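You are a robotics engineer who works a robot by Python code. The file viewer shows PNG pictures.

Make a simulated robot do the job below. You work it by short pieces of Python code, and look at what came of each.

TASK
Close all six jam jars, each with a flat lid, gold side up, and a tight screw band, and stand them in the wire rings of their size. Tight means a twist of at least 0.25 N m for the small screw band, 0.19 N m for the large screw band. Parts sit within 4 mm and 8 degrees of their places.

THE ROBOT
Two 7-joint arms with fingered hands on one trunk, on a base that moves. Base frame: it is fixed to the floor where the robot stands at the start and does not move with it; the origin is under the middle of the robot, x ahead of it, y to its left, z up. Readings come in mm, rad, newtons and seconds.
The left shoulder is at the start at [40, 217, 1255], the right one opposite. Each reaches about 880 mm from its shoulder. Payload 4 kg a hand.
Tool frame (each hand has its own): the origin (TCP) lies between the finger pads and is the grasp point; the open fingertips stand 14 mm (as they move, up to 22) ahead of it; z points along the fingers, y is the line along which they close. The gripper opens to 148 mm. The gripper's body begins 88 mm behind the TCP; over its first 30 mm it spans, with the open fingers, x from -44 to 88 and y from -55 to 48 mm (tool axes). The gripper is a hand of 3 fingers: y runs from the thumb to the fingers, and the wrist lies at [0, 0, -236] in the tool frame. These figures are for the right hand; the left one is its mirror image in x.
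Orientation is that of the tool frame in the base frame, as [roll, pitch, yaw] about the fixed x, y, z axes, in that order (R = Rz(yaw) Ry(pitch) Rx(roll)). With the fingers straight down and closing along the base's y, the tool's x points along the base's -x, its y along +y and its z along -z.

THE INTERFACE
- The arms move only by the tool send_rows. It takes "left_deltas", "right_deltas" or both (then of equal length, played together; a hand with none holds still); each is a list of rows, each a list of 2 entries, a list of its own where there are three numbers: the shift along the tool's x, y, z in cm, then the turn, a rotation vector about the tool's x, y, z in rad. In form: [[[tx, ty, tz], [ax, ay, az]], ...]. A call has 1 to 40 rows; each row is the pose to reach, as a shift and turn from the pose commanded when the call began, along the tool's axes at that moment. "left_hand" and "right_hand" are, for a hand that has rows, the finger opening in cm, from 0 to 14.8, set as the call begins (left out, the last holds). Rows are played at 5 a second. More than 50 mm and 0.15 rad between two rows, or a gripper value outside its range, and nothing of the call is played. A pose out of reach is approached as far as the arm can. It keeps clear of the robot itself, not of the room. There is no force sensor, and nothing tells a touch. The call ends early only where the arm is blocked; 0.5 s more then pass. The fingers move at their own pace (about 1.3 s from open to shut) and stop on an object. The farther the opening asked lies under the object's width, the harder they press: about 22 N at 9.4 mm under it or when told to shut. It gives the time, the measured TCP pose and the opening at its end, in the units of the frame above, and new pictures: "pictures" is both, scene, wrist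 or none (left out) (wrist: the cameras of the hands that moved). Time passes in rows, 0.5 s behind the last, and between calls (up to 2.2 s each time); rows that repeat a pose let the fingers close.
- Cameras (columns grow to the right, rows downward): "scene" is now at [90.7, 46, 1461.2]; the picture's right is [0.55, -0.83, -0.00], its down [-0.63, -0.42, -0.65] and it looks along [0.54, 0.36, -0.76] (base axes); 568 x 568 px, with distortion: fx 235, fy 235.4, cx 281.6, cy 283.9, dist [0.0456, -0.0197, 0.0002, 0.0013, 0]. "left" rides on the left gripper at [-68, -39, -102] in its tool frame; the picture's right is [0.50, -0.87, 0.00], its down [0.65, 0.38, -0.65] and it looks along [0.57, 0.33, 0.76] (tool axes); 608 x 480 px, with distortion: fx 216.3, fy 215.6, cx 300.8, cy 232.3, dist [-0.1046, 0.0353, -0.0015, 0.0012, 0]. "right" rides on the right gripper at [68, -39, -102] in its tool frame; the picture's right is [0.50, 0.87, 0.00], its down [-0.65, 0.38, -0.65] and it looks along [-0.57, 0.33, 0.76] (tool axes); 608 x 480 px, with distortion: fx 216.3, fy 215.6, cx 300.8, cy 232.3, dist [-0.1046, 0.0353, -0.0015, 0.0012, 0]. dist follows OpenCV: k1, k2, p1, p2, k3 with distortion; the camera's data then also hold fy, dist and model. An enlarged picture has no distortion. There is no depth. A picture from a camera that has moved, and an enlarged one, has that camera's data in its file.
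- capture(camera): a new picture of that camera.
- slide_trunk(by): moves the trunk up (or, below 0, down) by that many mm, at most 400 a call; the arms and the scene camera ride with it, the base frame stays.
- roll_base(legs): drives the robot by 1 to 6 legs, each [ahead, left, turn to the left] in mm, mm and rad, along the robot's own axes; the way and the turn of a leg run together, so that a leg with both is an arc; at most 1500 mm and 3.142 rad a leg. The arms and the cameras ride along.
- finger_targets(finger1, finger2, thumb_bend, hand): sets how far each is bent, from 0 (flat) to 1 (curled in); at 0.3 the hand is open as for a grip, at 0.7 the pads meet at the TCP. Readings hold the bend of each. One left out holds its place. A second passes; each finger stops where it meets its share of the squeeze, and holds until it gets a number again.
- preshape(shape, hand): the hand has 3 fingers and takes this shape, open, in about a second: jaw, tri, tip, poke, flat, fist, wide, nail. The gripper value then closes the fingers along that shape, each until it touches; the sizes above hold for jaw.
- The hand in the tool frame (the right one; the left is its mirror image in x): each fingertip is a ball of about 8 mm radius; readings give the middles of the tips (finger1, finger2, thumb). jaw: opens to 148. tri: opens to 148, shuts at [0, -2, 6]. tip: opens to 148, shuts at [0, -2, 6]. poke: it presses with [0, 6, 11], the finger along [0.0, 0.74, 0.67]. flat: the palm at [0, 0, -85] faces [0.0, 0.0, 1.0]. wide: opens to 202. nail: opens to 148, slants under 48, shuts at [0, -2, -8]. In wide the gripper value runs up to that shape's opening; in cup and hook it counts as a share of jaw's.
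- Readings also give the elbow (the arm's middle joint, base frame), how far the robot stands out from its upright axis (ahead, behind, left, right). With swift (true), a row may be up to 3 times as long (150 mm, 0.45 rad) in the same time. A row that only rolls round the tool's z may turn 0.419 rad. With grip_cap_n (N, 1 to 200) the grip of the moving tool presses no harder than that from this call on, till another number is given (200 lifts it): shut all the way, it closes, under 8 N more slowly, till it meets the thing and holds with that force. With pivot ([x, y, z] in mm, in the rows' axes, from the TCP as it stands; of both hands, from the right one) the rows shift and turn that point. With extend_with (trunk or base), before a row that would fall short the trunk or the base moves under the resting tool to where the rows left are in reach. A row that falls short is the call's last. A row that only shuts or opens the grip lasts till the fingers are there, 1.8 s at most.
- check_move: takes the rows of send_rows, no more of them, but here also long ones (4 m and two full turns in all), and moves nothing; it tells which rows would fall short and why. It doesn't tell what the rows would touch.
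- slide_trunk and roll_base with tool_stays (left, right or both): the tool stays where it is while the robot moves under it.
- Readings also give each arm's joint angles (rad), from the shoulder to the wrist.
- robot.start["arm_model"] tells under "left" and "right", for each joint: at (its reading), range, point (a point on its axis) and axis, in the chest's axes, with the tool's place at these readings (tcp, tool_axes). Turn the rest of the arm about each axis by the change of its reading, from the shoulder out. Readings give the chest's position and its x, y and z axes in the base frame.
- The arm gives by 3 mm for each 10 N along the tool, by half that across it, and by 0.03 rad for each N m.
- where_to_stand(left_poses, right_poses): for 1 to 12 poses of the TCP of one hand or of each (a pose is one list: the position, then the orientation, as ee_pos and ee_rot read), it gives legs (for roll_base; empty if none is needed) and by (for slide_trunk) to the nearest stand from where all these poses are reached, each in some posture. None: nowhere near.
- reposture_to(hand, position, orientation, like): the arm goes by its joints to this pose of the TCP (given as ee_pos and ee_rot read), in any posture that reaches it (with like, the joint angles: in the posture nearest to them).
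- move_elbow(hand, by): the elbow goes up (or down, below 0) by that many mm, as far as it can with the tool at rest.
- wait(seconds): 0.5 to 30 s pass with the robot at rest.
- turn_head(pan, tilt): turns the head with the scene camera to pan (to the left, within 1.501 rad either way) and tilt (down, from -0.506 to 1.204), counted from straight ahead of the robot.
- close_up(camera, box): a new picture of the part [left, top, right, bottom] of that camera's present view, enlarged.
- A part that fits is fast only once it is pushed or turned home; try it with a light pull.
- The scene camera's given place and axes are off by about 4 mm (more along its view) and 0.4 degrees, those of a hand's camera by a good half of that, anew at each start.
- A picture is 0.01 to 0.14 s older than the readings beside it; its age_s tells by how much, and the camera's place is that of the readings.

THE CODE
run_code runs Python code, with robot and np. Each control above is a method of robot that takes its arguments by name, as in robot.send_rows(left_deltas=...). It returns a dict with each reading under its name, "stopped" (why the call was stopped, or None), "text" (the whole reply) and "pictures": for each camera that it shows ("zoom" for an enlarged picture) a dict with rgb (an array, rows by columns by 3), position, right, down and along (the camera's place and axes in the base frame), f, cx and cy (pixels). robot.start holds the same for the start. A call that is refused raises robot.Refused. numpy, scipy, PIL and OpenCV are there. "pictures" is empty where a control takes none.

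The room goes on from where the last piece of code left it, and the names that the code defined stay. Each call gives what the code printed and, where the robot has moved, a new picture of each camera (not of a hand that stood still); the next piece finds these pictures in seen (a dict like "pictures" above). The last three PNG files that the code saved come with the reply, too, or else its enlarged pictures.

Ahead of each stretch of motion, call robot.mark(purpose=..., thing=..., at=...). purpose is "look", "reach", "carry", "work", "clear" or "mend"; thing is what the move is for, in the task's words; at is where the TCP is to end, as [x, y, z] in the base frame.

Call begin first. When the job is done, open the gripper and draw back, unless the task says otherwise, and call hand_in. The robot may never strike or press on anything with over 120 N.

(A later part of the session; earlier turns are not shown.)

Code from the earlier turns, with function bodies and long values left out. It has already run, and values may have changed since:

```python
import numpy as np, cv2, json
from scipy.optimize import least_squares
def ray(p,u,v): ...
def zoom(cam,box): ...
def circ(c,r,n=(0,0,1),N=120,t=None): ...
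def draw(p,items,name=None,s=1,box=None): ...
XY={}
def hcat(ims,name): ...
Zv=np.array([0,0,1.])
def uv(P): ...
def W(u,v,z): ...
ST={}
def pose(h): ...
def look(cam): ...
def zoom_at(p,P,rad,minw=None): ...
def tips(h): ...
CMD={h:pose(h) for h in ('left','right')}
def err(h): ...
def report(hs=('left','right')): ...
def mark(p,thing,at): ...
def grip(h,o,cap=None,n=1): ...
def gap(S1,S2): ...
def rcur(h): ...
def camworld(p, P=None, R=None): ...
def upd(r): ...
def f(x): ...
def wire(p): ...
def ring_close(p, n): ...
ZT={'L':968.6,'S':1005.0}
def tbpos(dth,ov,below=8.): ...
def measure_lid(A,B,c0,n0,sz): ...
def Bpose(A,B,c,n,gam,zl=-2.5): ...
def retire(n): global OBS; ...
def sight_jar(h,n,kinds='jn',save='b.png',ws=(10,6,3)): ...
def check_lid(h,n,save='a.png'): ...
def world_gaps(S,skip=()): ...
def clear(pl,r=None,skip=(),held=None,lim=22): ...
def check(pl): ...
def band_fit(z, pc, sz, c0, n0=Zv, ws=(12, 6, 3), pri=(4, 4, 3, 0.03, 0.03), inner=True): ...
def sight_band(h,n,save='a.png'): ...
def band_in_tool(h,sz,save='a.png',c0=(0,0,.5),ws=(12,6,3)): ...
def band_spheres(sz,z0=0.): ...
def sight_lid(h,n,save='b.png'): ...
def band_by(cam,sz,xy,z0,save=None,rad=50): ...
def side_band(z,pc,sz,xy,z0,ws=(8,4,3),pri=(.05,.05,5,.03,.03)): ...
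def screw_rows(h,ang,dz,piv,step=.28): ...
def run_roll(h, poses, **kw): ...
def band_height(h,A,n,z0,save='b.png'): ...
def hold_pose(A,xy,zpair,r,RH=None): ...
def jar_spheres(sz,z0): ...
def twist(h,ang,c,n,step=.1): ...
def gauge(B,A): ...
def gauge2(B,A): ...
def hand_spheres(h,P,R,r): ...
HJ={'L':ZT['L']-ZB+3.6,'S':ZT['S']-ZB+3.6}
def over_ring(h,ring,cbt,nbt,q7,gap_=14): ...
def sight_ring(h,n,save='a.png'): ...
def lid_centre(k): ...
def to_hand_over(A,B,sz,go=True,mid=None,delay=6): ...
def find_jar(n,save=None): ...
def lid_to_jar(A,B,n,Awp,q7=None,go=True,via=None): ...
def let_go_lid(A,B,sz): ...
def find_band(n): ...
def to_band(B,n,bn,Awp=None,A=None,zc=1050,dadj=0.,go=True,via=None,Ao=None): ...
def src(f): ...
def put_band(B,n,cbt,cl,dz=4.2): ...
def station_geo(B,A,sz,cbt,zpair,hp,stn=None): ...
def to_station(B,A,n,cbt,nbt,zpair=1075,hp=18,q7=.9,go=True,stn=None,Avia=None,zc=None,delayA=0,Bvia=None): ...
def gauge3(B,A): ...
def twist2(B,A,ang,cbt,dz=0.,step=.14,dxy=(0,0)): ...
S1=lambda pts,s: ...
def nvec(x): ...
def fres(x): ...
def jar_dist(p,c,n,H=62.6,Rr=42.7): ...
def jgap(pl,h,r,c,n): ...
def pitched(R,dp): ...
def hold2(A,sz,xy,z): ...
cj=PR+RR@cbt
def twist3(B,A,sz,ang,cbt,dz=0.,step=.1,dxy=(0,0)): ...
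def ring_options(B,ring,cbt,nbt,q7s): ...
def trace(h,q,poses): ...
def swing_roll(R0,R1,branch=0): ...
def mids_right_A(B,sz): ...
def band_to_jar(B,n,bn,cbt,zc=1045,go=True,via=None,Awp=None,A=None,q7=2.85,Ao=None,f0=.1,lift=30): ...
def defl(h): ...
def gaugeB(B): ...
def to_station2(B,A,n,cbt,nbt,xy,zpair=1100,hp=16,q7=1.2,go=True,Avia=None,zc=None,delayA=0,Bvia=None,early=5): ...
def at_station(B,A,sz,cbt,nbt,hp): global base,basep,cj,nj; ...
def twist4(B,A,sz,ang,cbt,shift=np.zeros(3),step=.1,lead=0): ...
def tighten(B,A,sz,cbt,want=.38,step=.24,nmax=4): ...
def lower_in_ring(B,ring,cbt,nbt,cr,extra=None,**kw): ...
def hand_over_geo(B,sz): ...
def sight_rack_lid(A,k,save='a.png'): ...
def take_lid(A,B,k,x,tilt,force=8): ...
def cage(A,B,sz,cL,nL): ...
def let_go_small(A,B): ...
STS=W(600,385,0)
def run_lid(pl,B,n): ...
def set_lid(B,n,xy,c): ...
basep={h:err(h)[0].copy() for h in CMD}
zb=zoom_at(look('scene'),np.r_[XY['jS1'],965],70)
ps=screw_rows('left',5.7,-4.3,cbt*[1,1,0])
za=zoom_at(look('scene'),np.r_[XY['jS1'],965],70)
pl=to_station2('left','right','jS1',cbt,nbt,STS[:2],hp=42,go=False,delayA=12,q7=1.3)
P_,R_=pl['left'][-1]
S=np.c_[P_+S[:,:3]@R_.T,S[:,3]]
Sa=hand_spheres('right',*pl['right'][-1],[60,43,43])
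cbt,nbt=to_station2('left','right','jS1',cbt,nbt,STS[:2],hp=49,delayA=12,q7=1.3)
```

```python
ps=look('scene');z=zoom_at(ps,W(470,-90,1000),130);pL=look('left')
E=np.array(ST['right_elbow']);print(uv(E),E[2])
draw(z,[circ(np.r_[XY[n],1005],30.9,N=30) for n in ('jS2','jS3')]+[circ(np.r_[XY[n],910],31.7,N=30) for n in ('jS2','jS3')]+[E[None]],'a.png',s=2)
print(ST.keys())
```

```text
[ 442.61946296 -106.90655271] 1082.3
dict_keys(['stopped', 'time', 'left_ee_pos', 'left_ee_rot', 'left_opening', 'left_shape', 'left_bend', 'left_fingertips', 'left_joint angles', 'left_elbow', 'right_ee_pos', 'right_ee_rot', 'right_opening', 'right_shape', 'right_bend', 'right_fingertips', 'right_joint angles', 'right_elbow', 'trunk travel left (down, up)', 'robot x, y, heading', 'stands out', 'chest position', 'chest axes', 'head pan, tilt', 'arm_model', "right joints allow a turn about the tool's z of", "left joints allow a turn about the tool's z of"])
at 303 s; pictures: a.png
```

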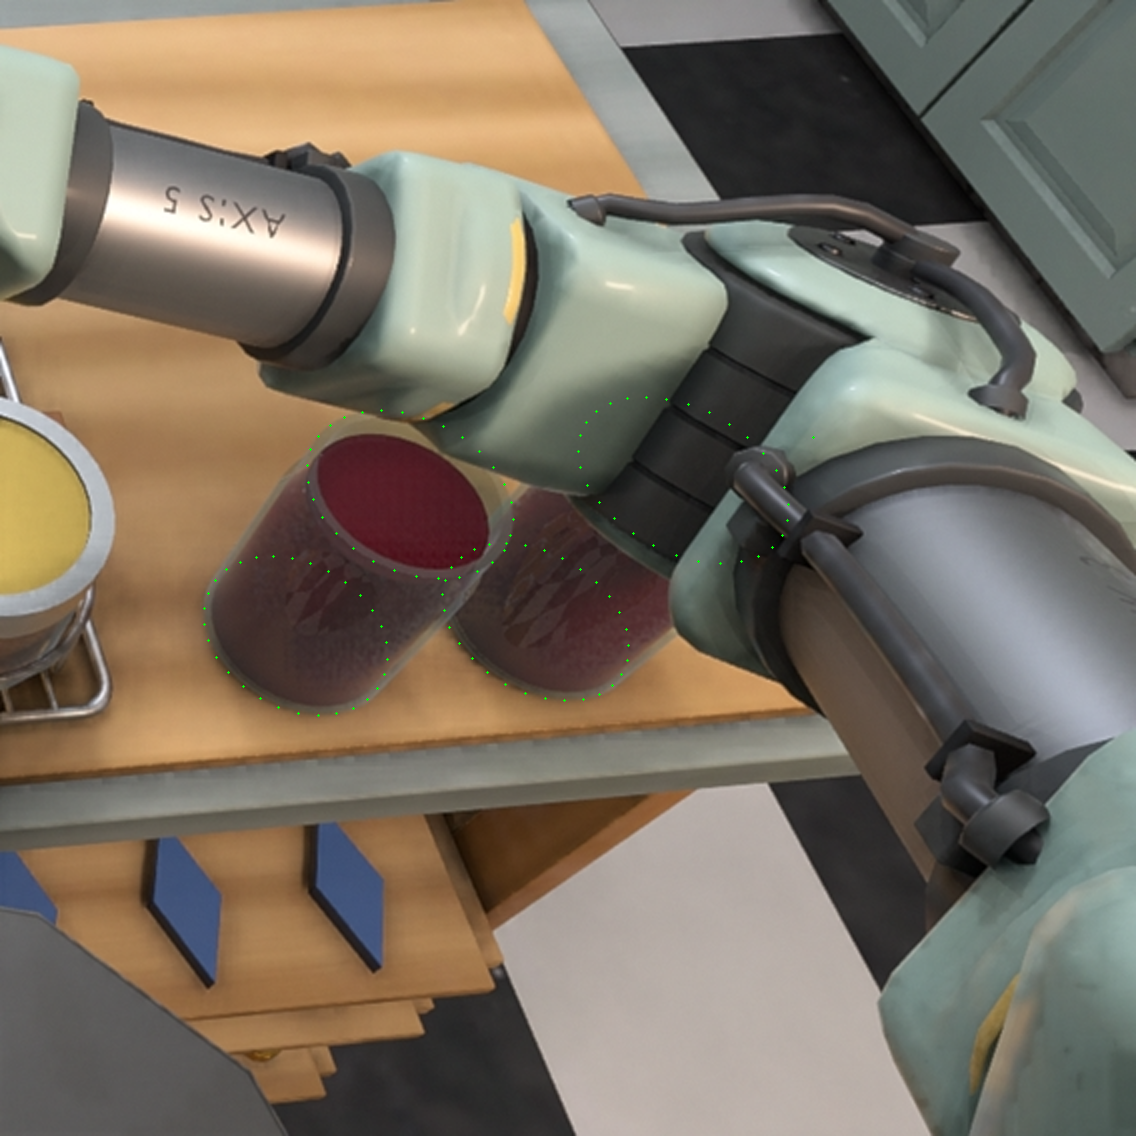

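```python
mark('clear','small jam jars',CMD['right'][0])
r=upd(robot.move_elbow(hand='right',by=100));print(r['stopped']);report()
at_station('left','right','S',cbt,nbt,49)
find_jar('jS2');find_jar('jS3')
```

```text
None
left t 304.2 uvz [ 598.1  384.8 1147.8] err [-0.7 -1.4 -0.8] [-0.002 -0.001  0.003] open 61.7 q [ 1.96  0.51 -1.72  1.78 -1.83  1.87 -1.28] elb [ 471.  637. 1385.]
right t 304.2 uvz [ 597.1  375.5 1082.9] err [0.3 0.4 0.5] [ 0.006 -0.001 -0.001] open 102.0 q [ 1.19  0.57 -1.52  2.06 -2.83  0.38  1.78] elb [ 469. -120. 1145.]
pair: above bottom 51.1, beyond axis 0.2, towards thumb 1.3
jS2 by scene [479.7 -44.9] shift [0.1 0. ] {'j': 50, 'n': 50}
jS3 by scene [ 477.  -132.7] shift [0. 0.] {'j': 50, 'n': 50}
at 304 s; pictures: scene, b.png
```

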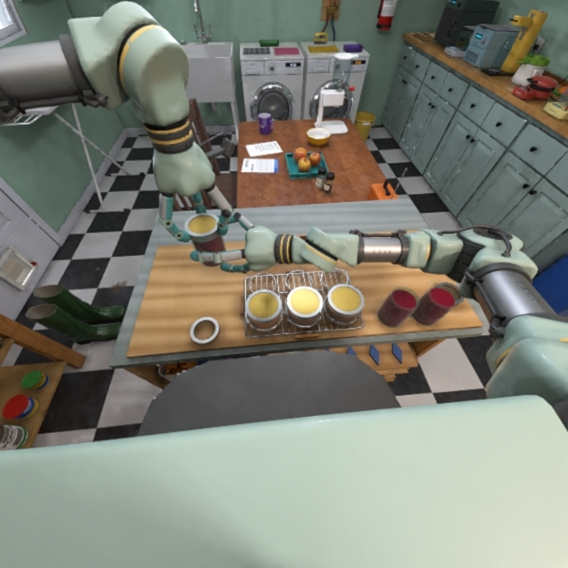

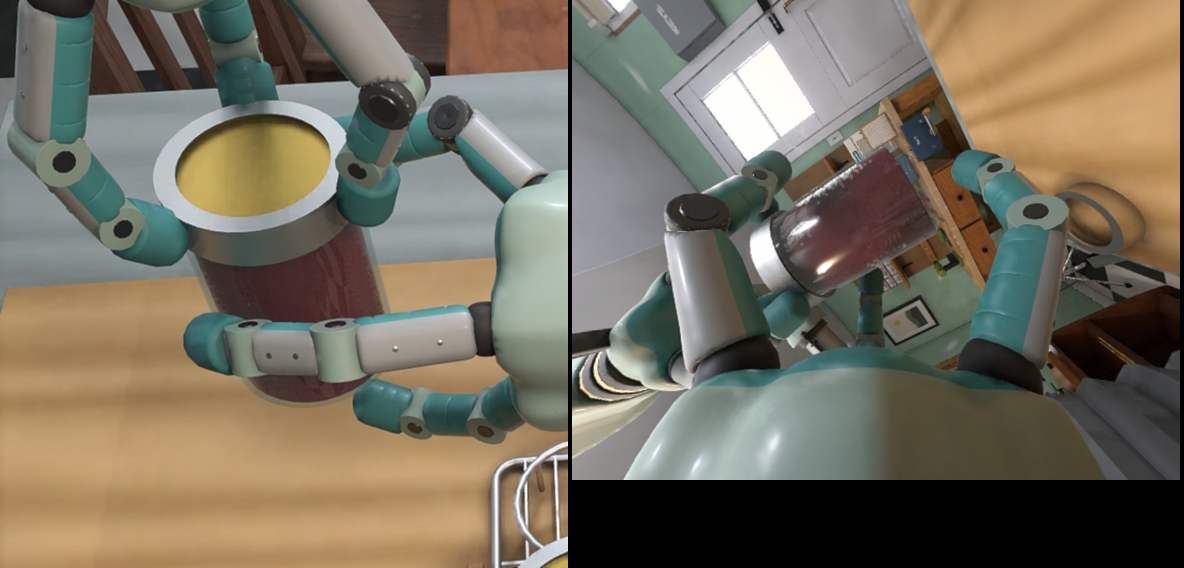

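```python
def close_on_jar(B,A,sz,cbt,f,th):
    mark('work',('large' if sz=='L' else 'small')+' jam jar',CMD[A][0])
    upd(robot.finger_targets(finger2=f,thumb_bend=th,hand=A));print(ST[A+'_bend']);gauge3(B,A)
    print({h:np.r_[uv(err(h)[0]-basep[h]),(err(h)[0]-basep[h])[2]].round(1) for h in CMD},defl(B))
    c,n=band_in_tool(B,sz,c0=cbt)
    z=zoom_at(look('scene'),cj-Zv*HJ[sz]*.5,85);hcat([z['rgb'],look(A)['rgb']],'b.png')
    T=np.array(ST[A+'_fingertips']);print('pair distance',np.linalg.norm(T[1]-T[2]).round(1),'mid',((T[1]+T[2])/2).round(1),'jar tilt uv',uv(pose(B)[1]@n).round(3));return c,n
cbt,nbt=close_on_jar('left','right','S',cbt,.58,.52)
```

```text
[0.42, 0.49, 0.53]
torque: B -0.03  A 0.01 N m A tips [[51.5, 31.2, 5.3], [-38.6, 25.2, 7.1], [-0.2, -40.1, 5.9]] B [[-33.3, 18.7, 6.2], [34.0, 19.0, 5.1], [0.0, -37.7, 6.1]]
{'left': array([0.2, 0.6, 0.2]), 'right': array([ 0. , -0.3, -1. ])} [-0.5  0.5]
band in tool [ 0.   0.3 -0.2] [-0.003 -0.013 -1.   ] 162
pair distance 75.8 mid [-19.4  -7.5   6.5] jar tilt uv [-0.007 -0.014]
at 305 s; pictures: scene, right, a.png, b.png
```

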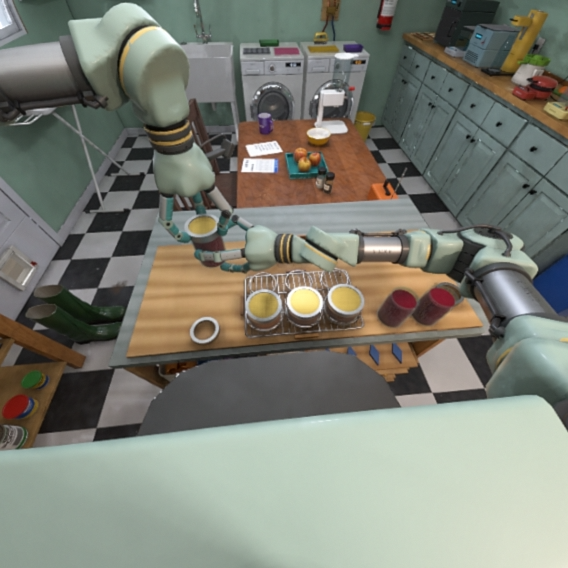

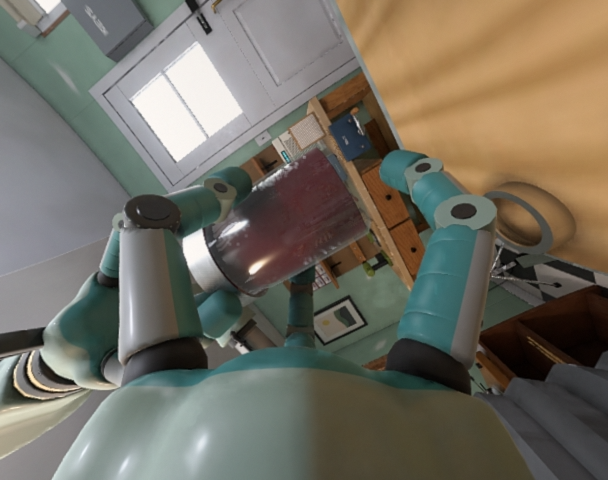

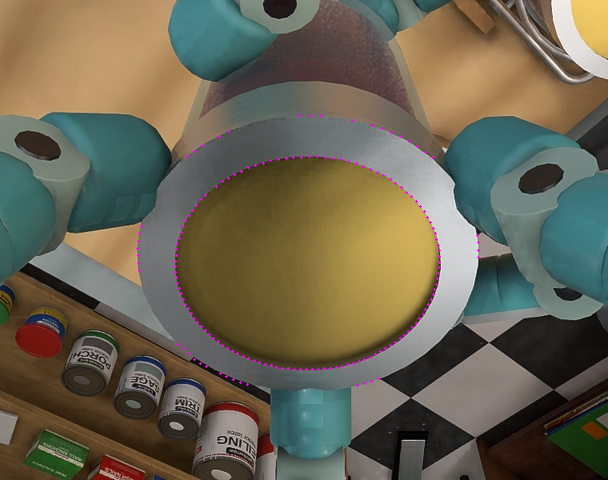

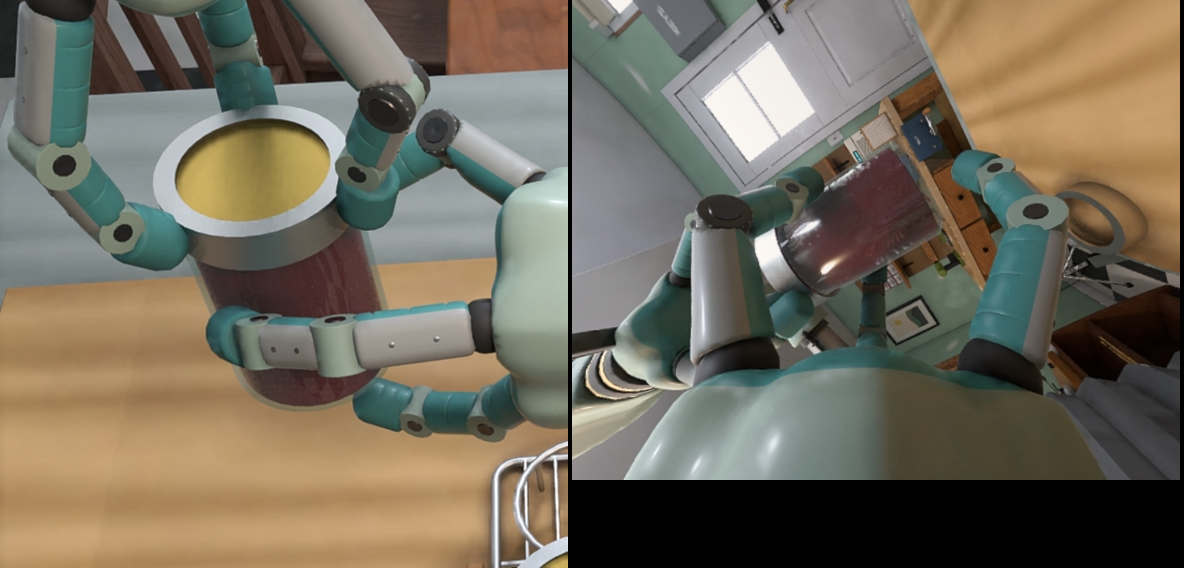

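```python
mark('work','small screw band',CMD['left'][0])
cbt,nbt,tq,lag=twist4('left','right','S',.2,cbt,W(0,0,-2.2),lead=1)
```

```text
torque: B -0.17  A 0.15 N m A tips [[51.5, 31.2, 5.3], [-38.3, 25.2, 6.6], [0.7, -39.1, 5.9]] B [[-32.5, 20.4, 6.4], [35.4, 17.3, 6.0], [0.0, -37.7, 6.1]]
t 306.6 q7 -1.475 lag [1.4 2.7] {'left': array([0.5, 1.5, 0.9]), 'right': array([ 1.6, -0.1, -0.6])}
band in tool [ 0.5  0.  -0.3] [-0.006 -0.006 -1.   ] 170
at 307 s; pictures: scene, left, a.png, b.png
```

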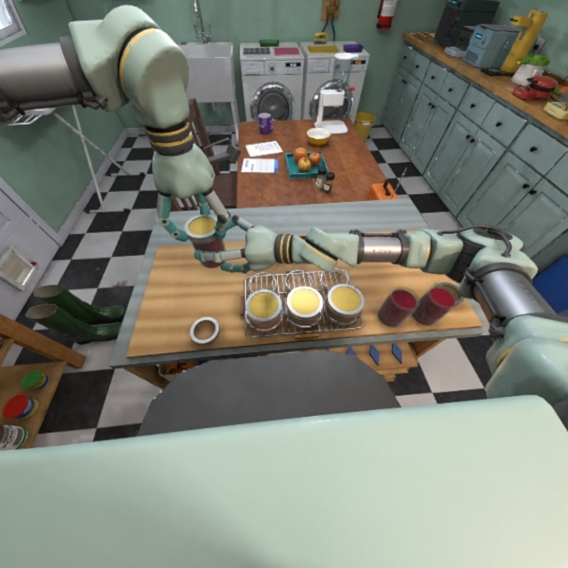

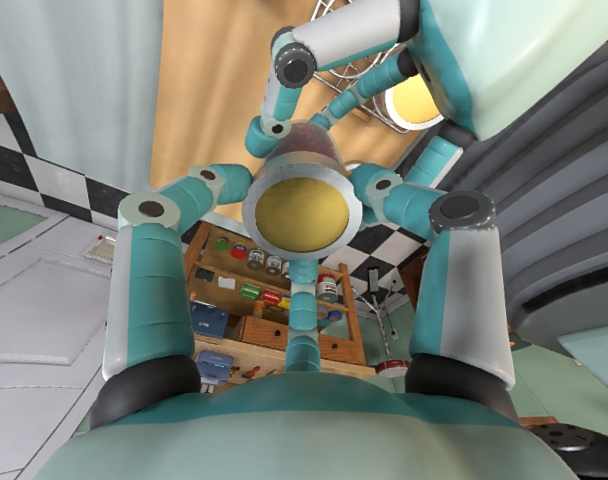

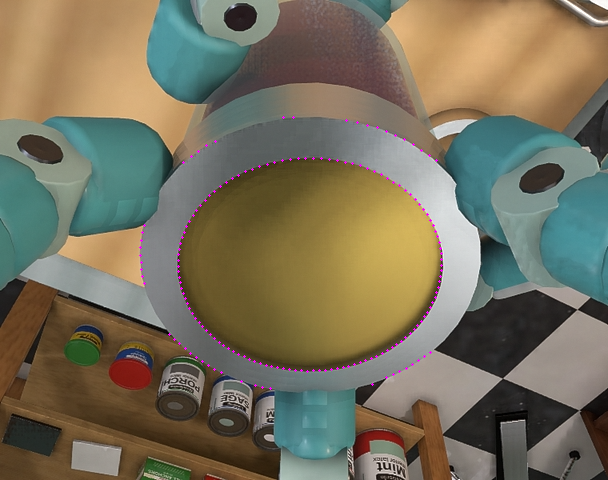

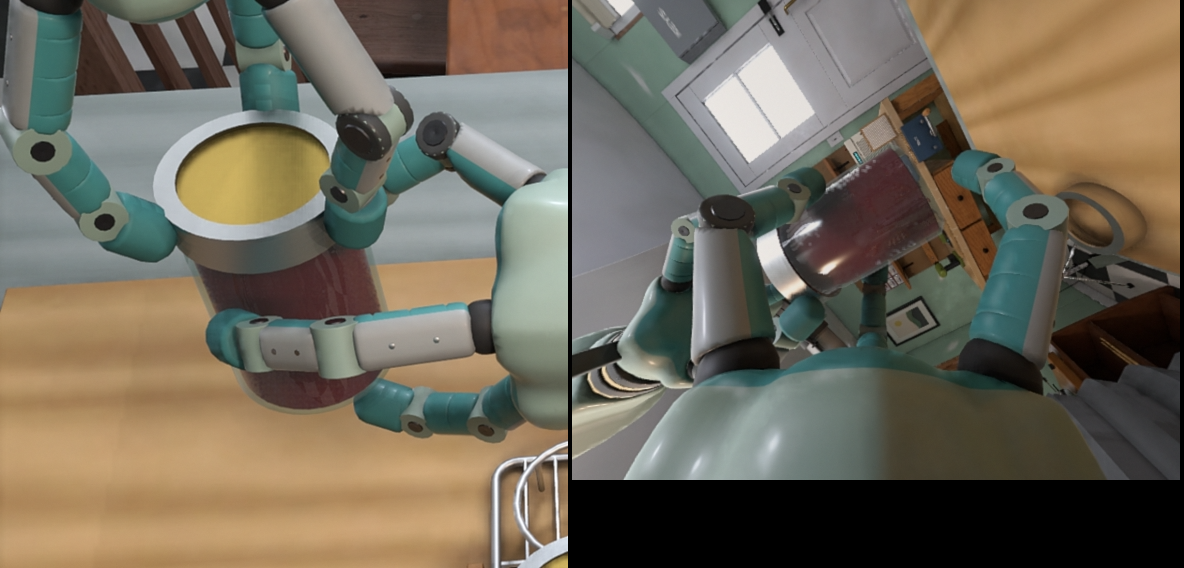

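```python
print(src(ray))
FARBOX={'right':[120,30,280,156],'left':[300,40,460,166]}
def far_shot(A):return zoom(A,FARBOX[A])
def yaw_give(A,z0,z1):
    g0=cv2.cvtColor(z0['rgb'],cv2.COLOR_RGB2GRAY);g1=cv2.cvtColor(z1['rgb'],cv2.COLOR_RGB2GRAY)
    p0=cv2.goodFeaturesToTrack(cv2.GaussianBlur(g0,(0,0),1.5),200,.02,12,blockSize=9);p1,st,_=cv2.calcOpticalFlowPyrLK(g0,g1,p0,None,winSize=(31,31),maxLevel=3)
    k=st[:,0]>0;p0=p0[k,0];p1=p1[k,0];pc=camworld(z0)
    def rays(p):
        d=np.outer((p[:,0]-pc['cx'])/pc['f'],pc['right'])+np.outer((p[:,1]-pc['cy'])/pc['f'],pc['down'])+pc['along'];return d/np.linalg.norm(d,axis=1)[:,None]
    r0,r1=rays(p0),rays(p1)
    s=least_squares(lambda w:np.r_[(r1+np.cross(w,r1)-r0).ravel()*pc['f'],w*20],np.zeros(3),loss='cauchy',f_scale=.4,x_scale=.001)
    inl=(np.linalg.norm(s.fun[:-3].reshape(-1,3),axis=1)<.8).sum();tq=-s.x[2]/.03
    print('holding hand gave',np.r_[uv(s.x),s.x[2]].round(4),'-> %.2f N m'%tq,inl,'of',len(r0));return tq
zref=far_shot('right');z2=far_shot('right');yaw_give('right',zref,z2);draw(zref,[],'a.png')
prev=seen.get('right');print(prev is None, list(seen))
```

```text
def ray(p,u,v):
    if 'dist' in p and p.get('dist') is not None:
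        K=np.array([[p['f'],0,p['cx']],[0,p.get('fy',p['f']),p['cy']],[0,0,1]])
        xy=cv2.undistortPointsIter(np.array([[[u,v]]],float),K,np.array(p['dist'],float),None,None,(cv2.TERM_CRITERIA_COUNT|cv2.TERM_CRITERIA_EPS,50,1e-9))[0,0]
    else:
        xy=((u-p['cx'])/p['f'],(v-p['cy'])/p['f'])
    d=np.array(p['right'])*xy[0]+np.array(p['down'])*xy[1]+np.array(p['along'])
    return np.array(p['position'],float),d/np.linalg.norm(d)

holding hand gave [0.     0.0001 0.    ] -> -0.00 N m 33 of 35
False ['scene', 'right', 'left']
at 307 s; pictures: a.png
```

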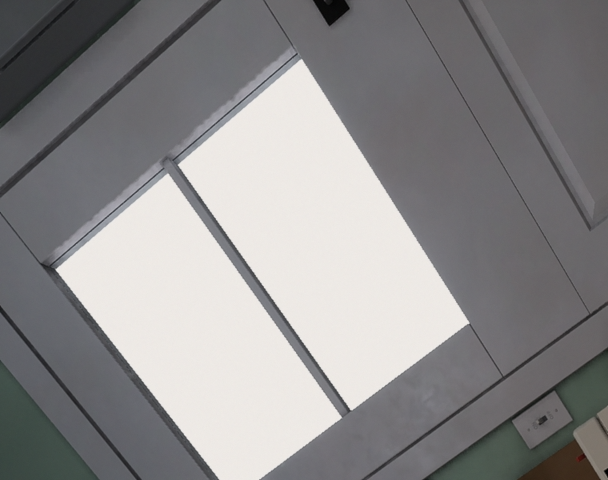

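```python
def yaw_give_full(A,p0_,p1_,boxes):
    g0=cv2.cvtColor(p0_['rgb'],cv2.COLOR_RGB2GRAY);g1=cv2.cvtColor(p1_['rgb'],cv2.COLOR_RGB2GRAY);m=np.zeros(g0.shape,np.uint8)
    for l,t_,r,b in boxes:m[t_:b,l:r]=255
    p0=cv2.goodFeaturesToTrack(g0,200,.01,6,mask=m,blockSize=5);p1,st,_=cv2.calcOpticalFlowPyrLK(g0,g1,p0,None,winSize=(15,15),maxLevel=2)
    k=st[:,0]>0;p0=p0[k,0];p1=p1[k,0];pc=camworld(p1_)
    r0=np.array([ray(pc,*p)[1] for p in p0]);r1=np.array([ray(pc,*p)[1] for p in p1])
    s=least_squares(lambda w:np.r_[(r1+np.cross(w,r1)-r0).ravel()*216,w*5],np.zeros(3),loss='cauchy',f_scale=.15,x_scale=.001)
    print(np.r_[uv(s.x),s.x[2]].round(4),'-> %.2f N m'%(-s.x[2]/.03),(np.linalg.norm(s.fun[:-3].reshape(-1,3),axis=1)<.3).sum(),len(r0));return -s.x[2]/.03
unl=dict(seen['right']);now=look('right');BX=[(20,0,290,140),(315,285,385,345)]
t0=yaw_give_full('right',unl,now,BX);hcat([unl['rgb'],now['rgb']],'a.png')
```

```text
[0.     0.0003 0.0001] -> -0.00 N m 49 96
at 307 s; pictures: a.png
```

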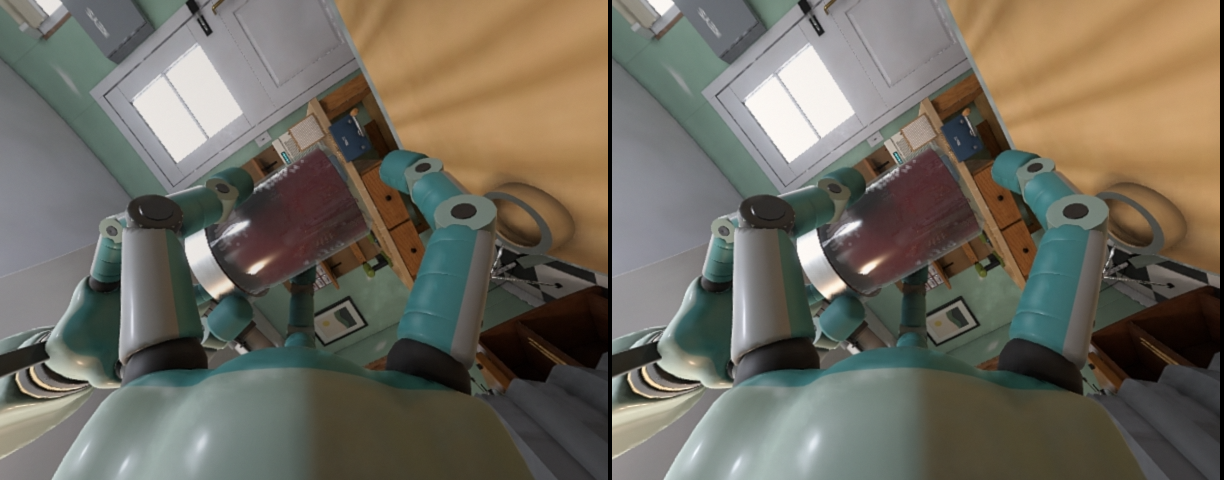

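```python
cbt,nbt,tq,lag=twist4('left','right','S',.14,cbt,W(0,0,-.4))
z1=far_shot('right');yaw_give('right',zref,z1)
```

```text
torque: B -0.00  A 0.09 N m A tips [[51.5, 31.2, 5.3], [-38.3, 25.2, 6.6], [0.7, -39.1, 5.9]] B [[-32.6, 18.4, 5.8], [34.2, 18.3, 5.5], [0.0, -37.7, 6.1]]
t 307.5 q7 -1.614 lag [-0.4  1.3] {'left': array([0.1, 1.5, 1.2]), 'right': array([ 1.3, -0.1, -0.5])}
band in tool [ 0.3 -0.  -0.4] [-0.007 -0.007 -1.   ] 178
holding hand gave [0.0008 0.0006 0.001 ] -> -0.03 N m 32 of 35
at 307 s; pictures: scene, left, a.png, b.png
```

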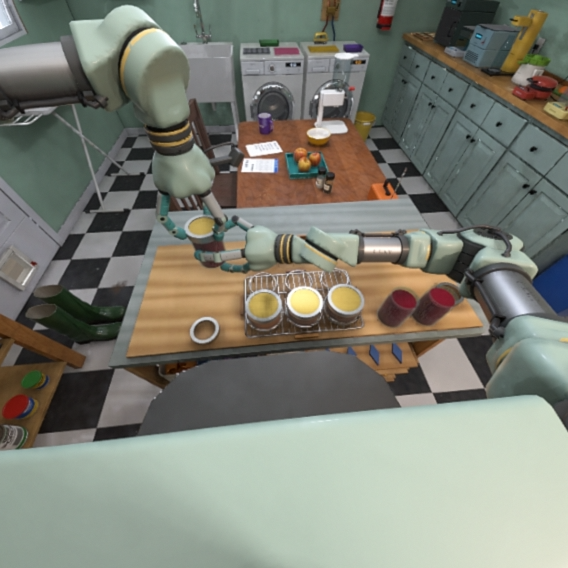

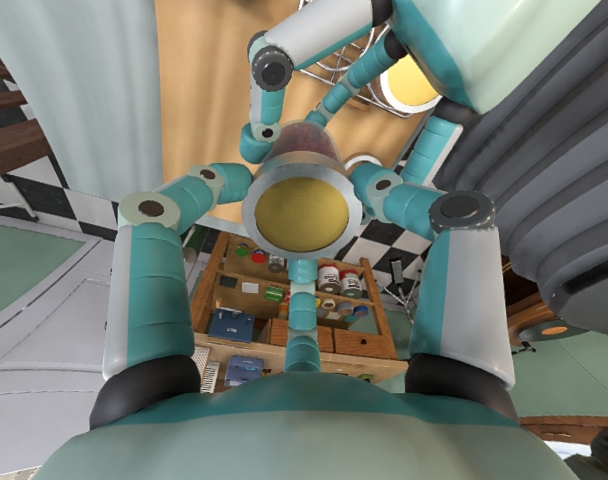

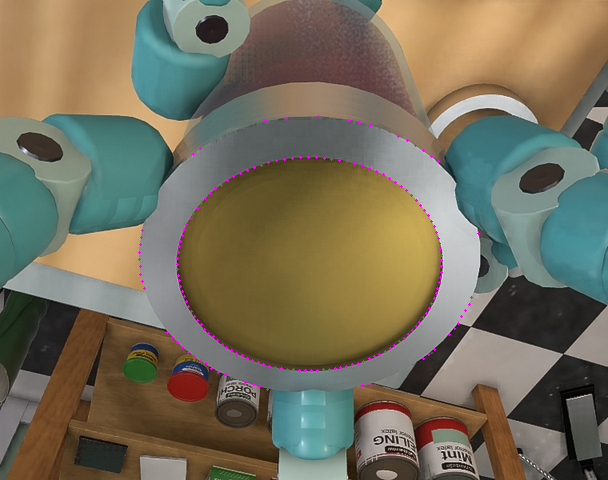

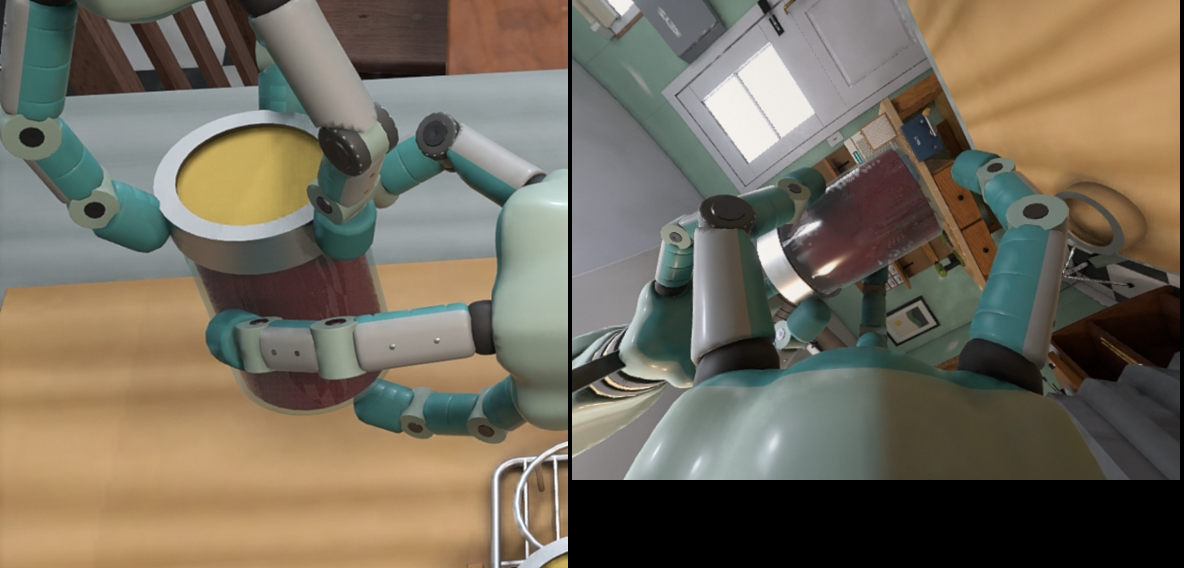

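```python
JB={'right':[215,165,345,268],'left':[263,165,393,268]}
def tighten(B,A,sz,cbt,zref,want=.27,step=.2,nmax=4,t0=0.):
    ims=[zoom(A,JB[A])['rgb']];T=0
    for i in range(nmax):
        st=step if T<.1 else min(step,.1)
        if abs(ST[B+'_joint angles'][6])+st>2.95:print('wrist at its end');break
        dzB=(err(B)[0]-basep[B])[2];sh=Zv*np.clip(dzB-1.,-1.,0)
        cbt,nbt,tq,lag=twist4(B,A,sz,st,cbt,sh);T=yaw_give(A,zref,far_shot(A));ims.append(zoom(A,JB[A])['rgb'])
        if T+t0>=want or lag>3.5 or cbt[2]>1.4 or -nbt[2]<.9988:break
    hcat([ims[0],ims[len(ims)//2],ims[-1]],'c.png');return cbt,nbt,T
cbt,nbt,T=tighten('left','right','S',cbt,zref,want=.25,nmax=3)
```

```text
torque: B 0.03  A 0.15 N m A tips [[51.5, 31.2, 5.3], [-38.3, 25.2, 6.6], [0.7, -39.1, 5.9]] B [[-32.6, 18.4, 5.8], [34.2, 18.3, 5.5], [0.0, -37.7, 6.1]]
t 308.3 q7 -1.806 lag [-0.4  1.3] {'left': array([ 0. , -0.6,  0.1]), 'right': array([ 1.6, -0.3, -0.5])}
band in tool [ 0.3  0.1 -0.3] [-0.013 -0.009 -1.   ] 174
holding hand gave [0.0008 0.0008 0.0005] -> -0.02 N m 33 of 35
torque: B -0.00  A 0.13 N m A tips [[51.5, 31.2, 5.3], [-38.3, 25.2, 6.6], [0.7, -39.1, 5.9]] B [[-32.6, 18.4, 5.8], [34.2, 18.3, 5.5], [0.0, -37.7, 6.1]]
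t 309.3 q7 -2.002 lag [-0.4  1.3] {'left': array([ 0.9,  0.7, -1.5]), 'right': array([ 1.9, -0.5, -1. ])}
band in tool [ 0.3  0.  -0.4] [-0.013 -0.003 -1.   ] 177
holding hand gave [-0.0005  0.001  -0.0025] -> 0.08 N m 28 of 35
torque: B 0.27  A 0.51 N m A tips [[51.5, 31.2, 5.3], [-39.3, 27.6, 7.3], [-0.1, -38.3, 6.0]] B [[-32.2, 19.8, 6.2], [35.0, 18.5, 4.9], [0.0, -37.7, 6.1]]
t 310.4 q7 -2.19 lag [1.  1.5] {'left': array([0.9, 1.2, 0.2]), 'right': array([ 1.9, -1. , -0.8])}
band in tool [ 0.9  0.  -0.3] [-0.02   0.006 -1.   ] 183
holding hand gave [-0.0019  0.0017 -0.0094] -> 0.31 N m 28 of 34
at 310 s; pictures: scene, left, a.png, b.png, c.png
```

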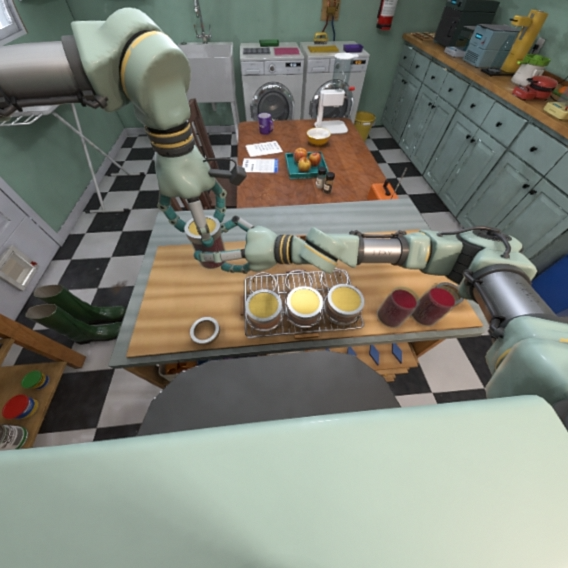

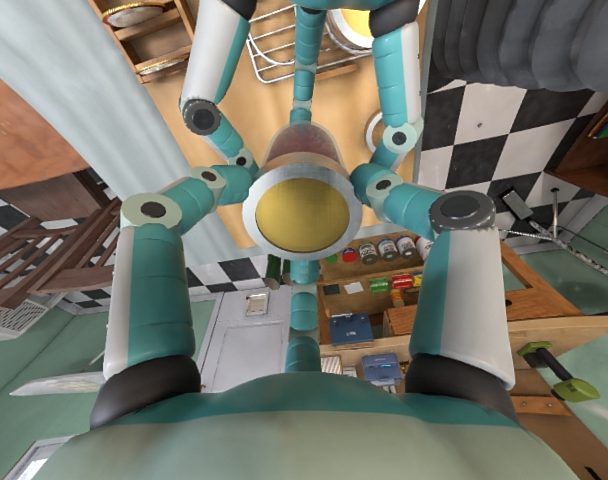

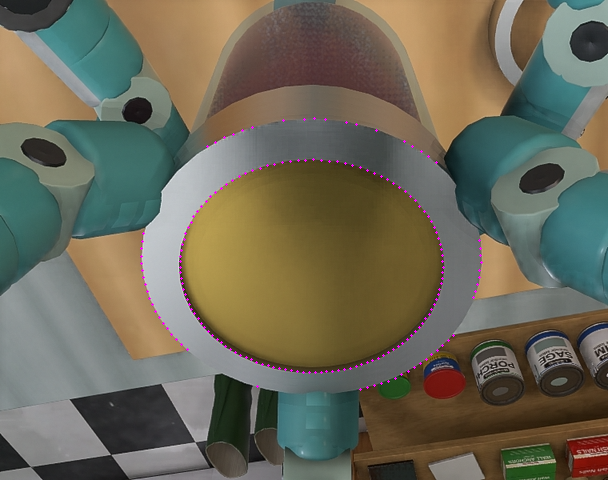

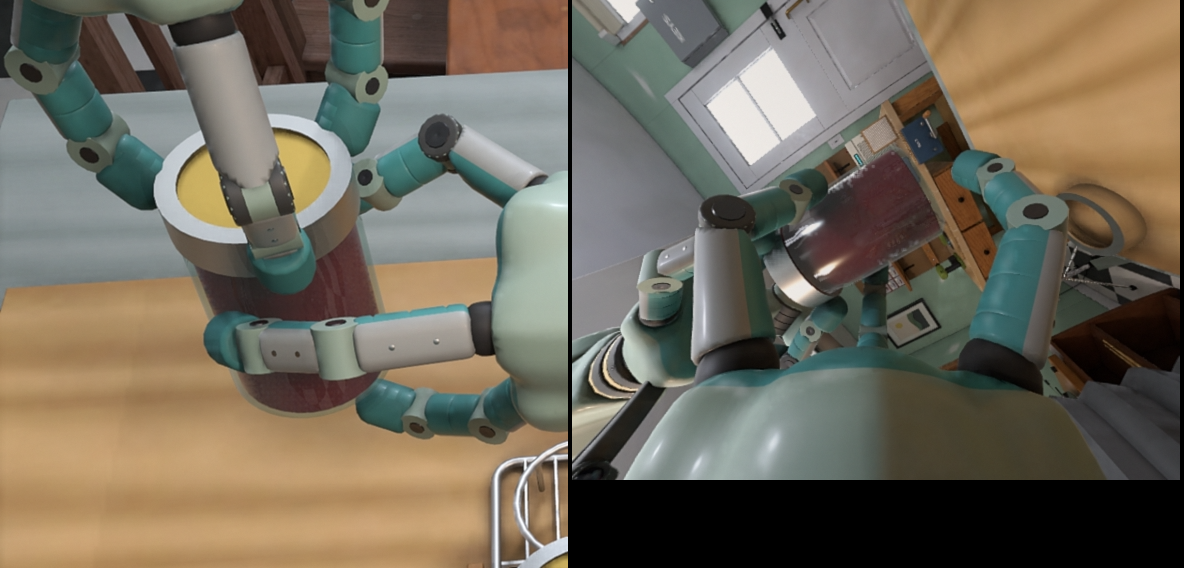

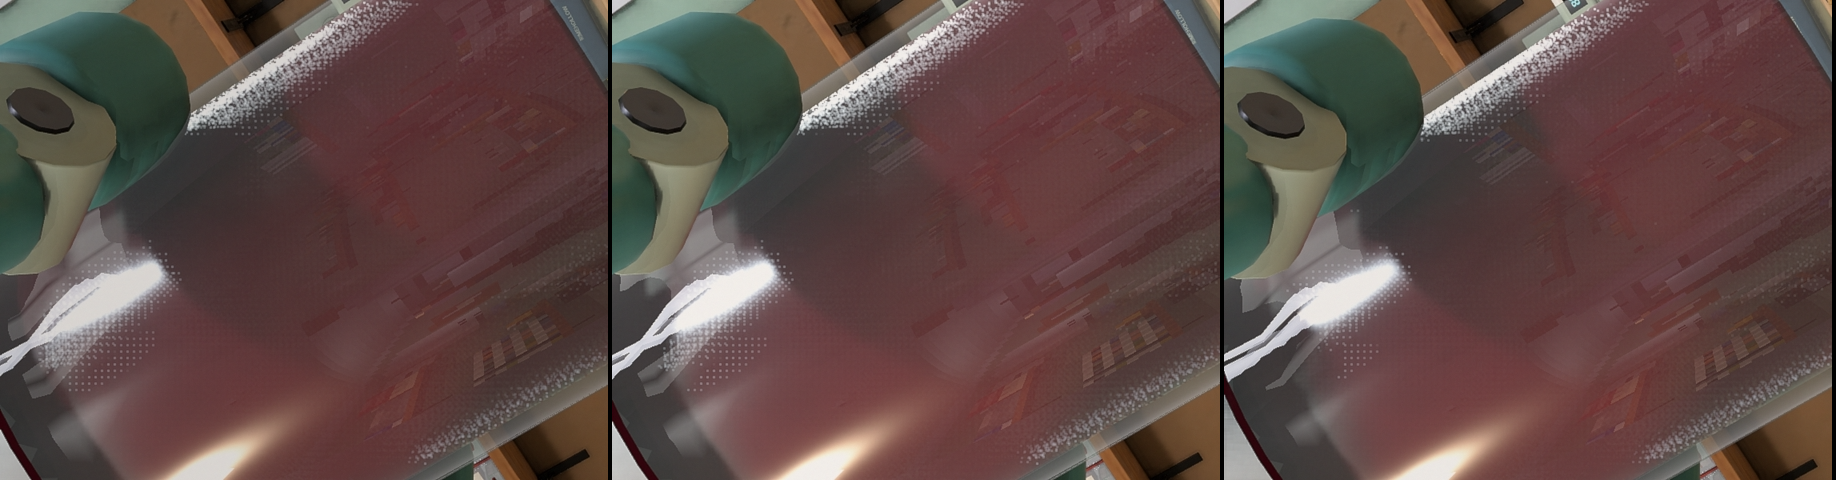

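```python
cbt,nbt,tq,lag=twist4('left','right','S',.07,cbt,Zv*-.5);zload=far_shot('right');T=yaw_give('right',zref,zload)
ring_options('left','rS1',cbt,nbt,-np.arange(.9,3.0,.3))
```

```text
torque: B -0.10  A 0.13 N m A tips [[51.5, 31.2, 5.3], [-34.6, 22.1, 5.4], [0.1, -47.8, 6.6]] B [[-36.7, 16.6, 5.5], [31.2, 22.3, 4.5], [-0.2, -37.0, 5.5]]
t 311.3 q7 -2.265 lag [-4.  -3.7] {'left': array([1. , 0.5, 1.4]), 'right': array([0.7, 0.5, 0.3])}
band in tool [-2.3  1.4 -0.4] [-0.022 -0.007 -1.   ] 185
holding hand gave [ 0.0012 -0.0029  0.0058] -> -0.19 N m 25 of 34
-0.9 dy 1.13 J3 25.8
-1.2 dy 0.83 J3 35.2
-1.5 dy 0.53 J3 26.6
-1.8 dy 0.23 J3 22.3
-2.1 dy -0.07 J3 21.8
-2.4 dy -0.37 J3 21.8
-2.7 dy -0.67 J3 23.3
-3.0 dy -0.97 J3 29.5
at 311 s; pictures: scene, right, left, a.png, b.png
```

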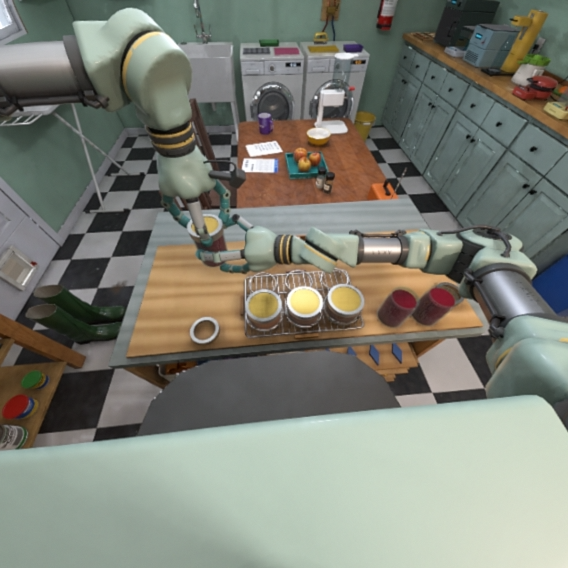

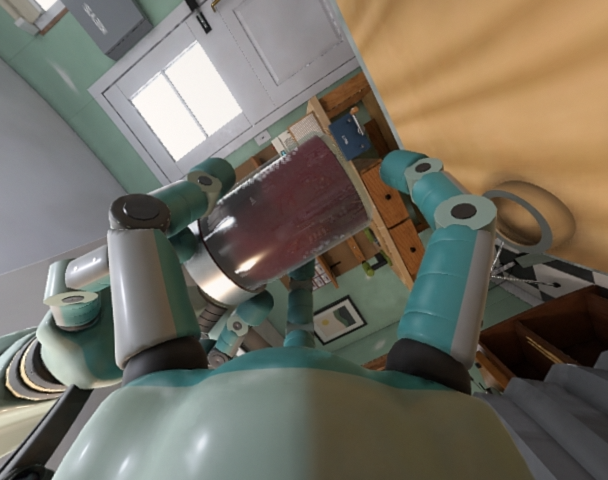

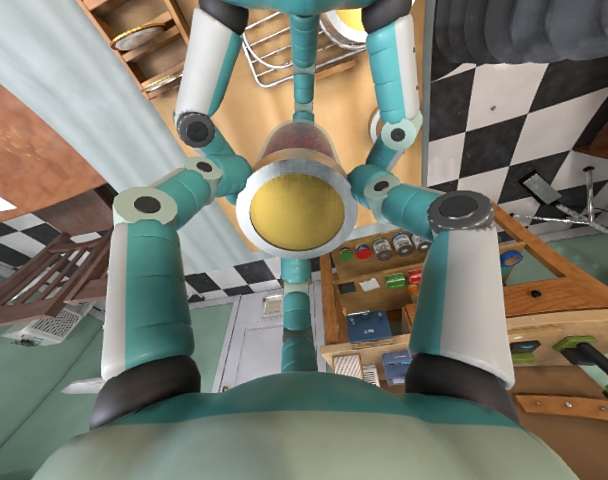

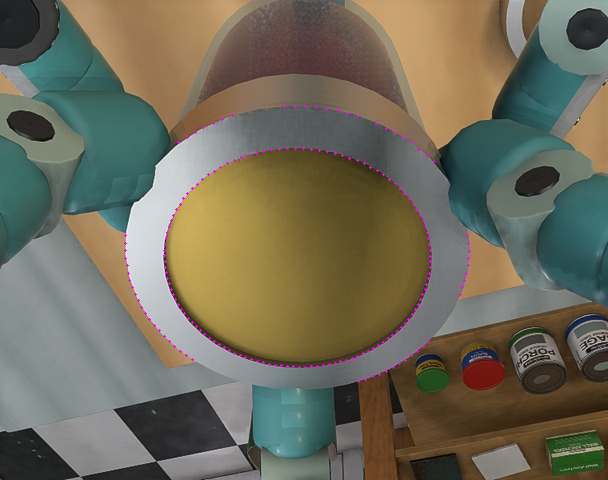

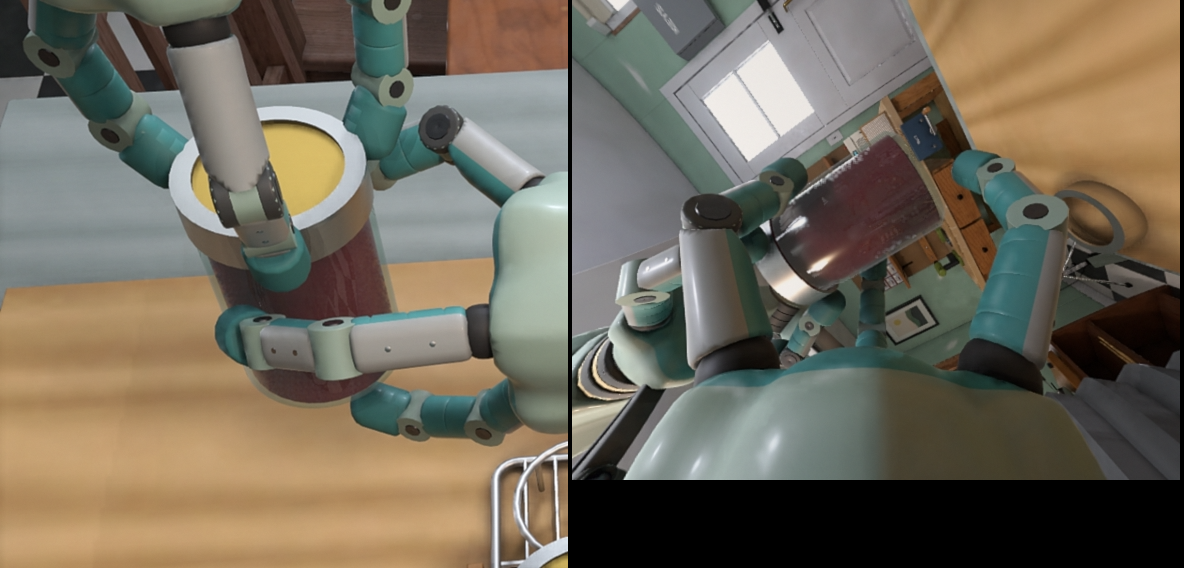

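```python
print(ST['right_bend'],ST['left_bend'])
print('hand gap',gap(hand_spheres('left',*pose('left'),rcur('left')),hand_spheres('right',*pose('right'),rcur('right'))))
PB,RB=pose('left');cj=PB+RB@cbt;nj=RB@nbt;print(jar_dist(tips('right'),cj,nj,99,31.7))
zs2=zoom_at(look('scene'),cj-Zv*25,70);zl2=zoom('left',[150,80,450,317]);zr2=zoom('right',[120,120,400,341])
hcat([zs2['rgb'],zl2['rgb'],zr2['rgb']],'a.png');yaw_give('right',zref,far_shot('right'))
```

```text
[0.42, 0.52, 0.49] [0.53, 0.54, 0.54]
hand gap 8.583148778241174
(array([21.89005269,  4.94061056,  9.64779305]), array([120.89005269,  43.90978228,  39.77904455]), array([18.68811543, 36.64061056, 41.34779305]))
holding hand gave [ 0.0013 -0.0029  0.0058] -> -0.19 N m 26 of 34
at 311 s; pictures: a.png
```

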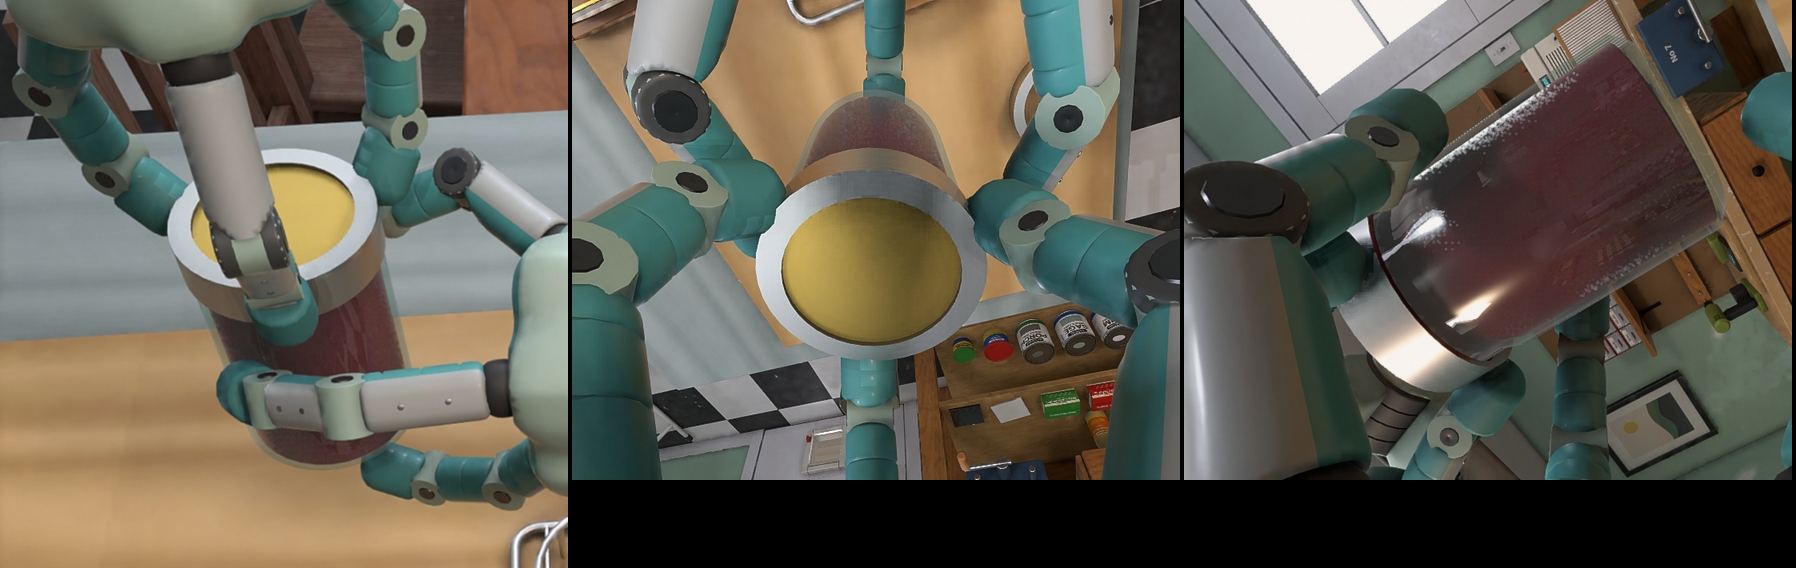

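```python
PA,RA=CMD['right'];back=PA-RA[:,2]*100
mark('clear','small jam jar',back)
grip('right',100);cbt,nbt=band_in_tool('left','S',c0=cbt);Tu=yaw_give('right',zref,far_shot('right'));gauge3('left','right');print('total twist reached %.2f'%(0.31-Tu));report()
```

```text
right t 312.4 open 99.9 [[51.0, 28.9, 6.2], [-50.8, 29.5, 5.0], [0.2, -58.5, 6.5]] [0.43, 0.43, 0.42]
band in tool [-0.5  1.1  0.1] [-0.015  0.009 -1.   ] 192
holding hand gave [-0.0005 -0.0028  0.0039] -> -0.13 N m 27 of 35
torque: B -0.20  A 0.01 N m A tips [[51.0, 28.9, 6.2], [-50.8, 29.5, 5.0], [0.2, -58.5, 6.5]] B [[-34.5, 19.3, 5.8], [32.0, 20.1, 5.7], [-0.2, -37.0, 5.5]]
total twist reached 0.44
left t 312.4 uvz [ 598.6  385.7 1143.4] err [ 0.1 -0.4 -0.2] [ 0.     0.002 -0.003] open 60.6 q [ 2.    0.5  -1.79  1.79 -1.78  1.79 -2.27] elb [ 469.  634. 1394.]
right t 312.4 uvz [ 597.7  374.9 1083. ] err [ 0.8 -0.2  0.6] [ 0.004 -0.001 -0.001] open 99.9 q [ 1.19  0.57 -1.52  2.06 -2.82  0.38  1.78] elb [ 470. -117. 1144.]
at 312 s; pictures: scene, right, a.png
```

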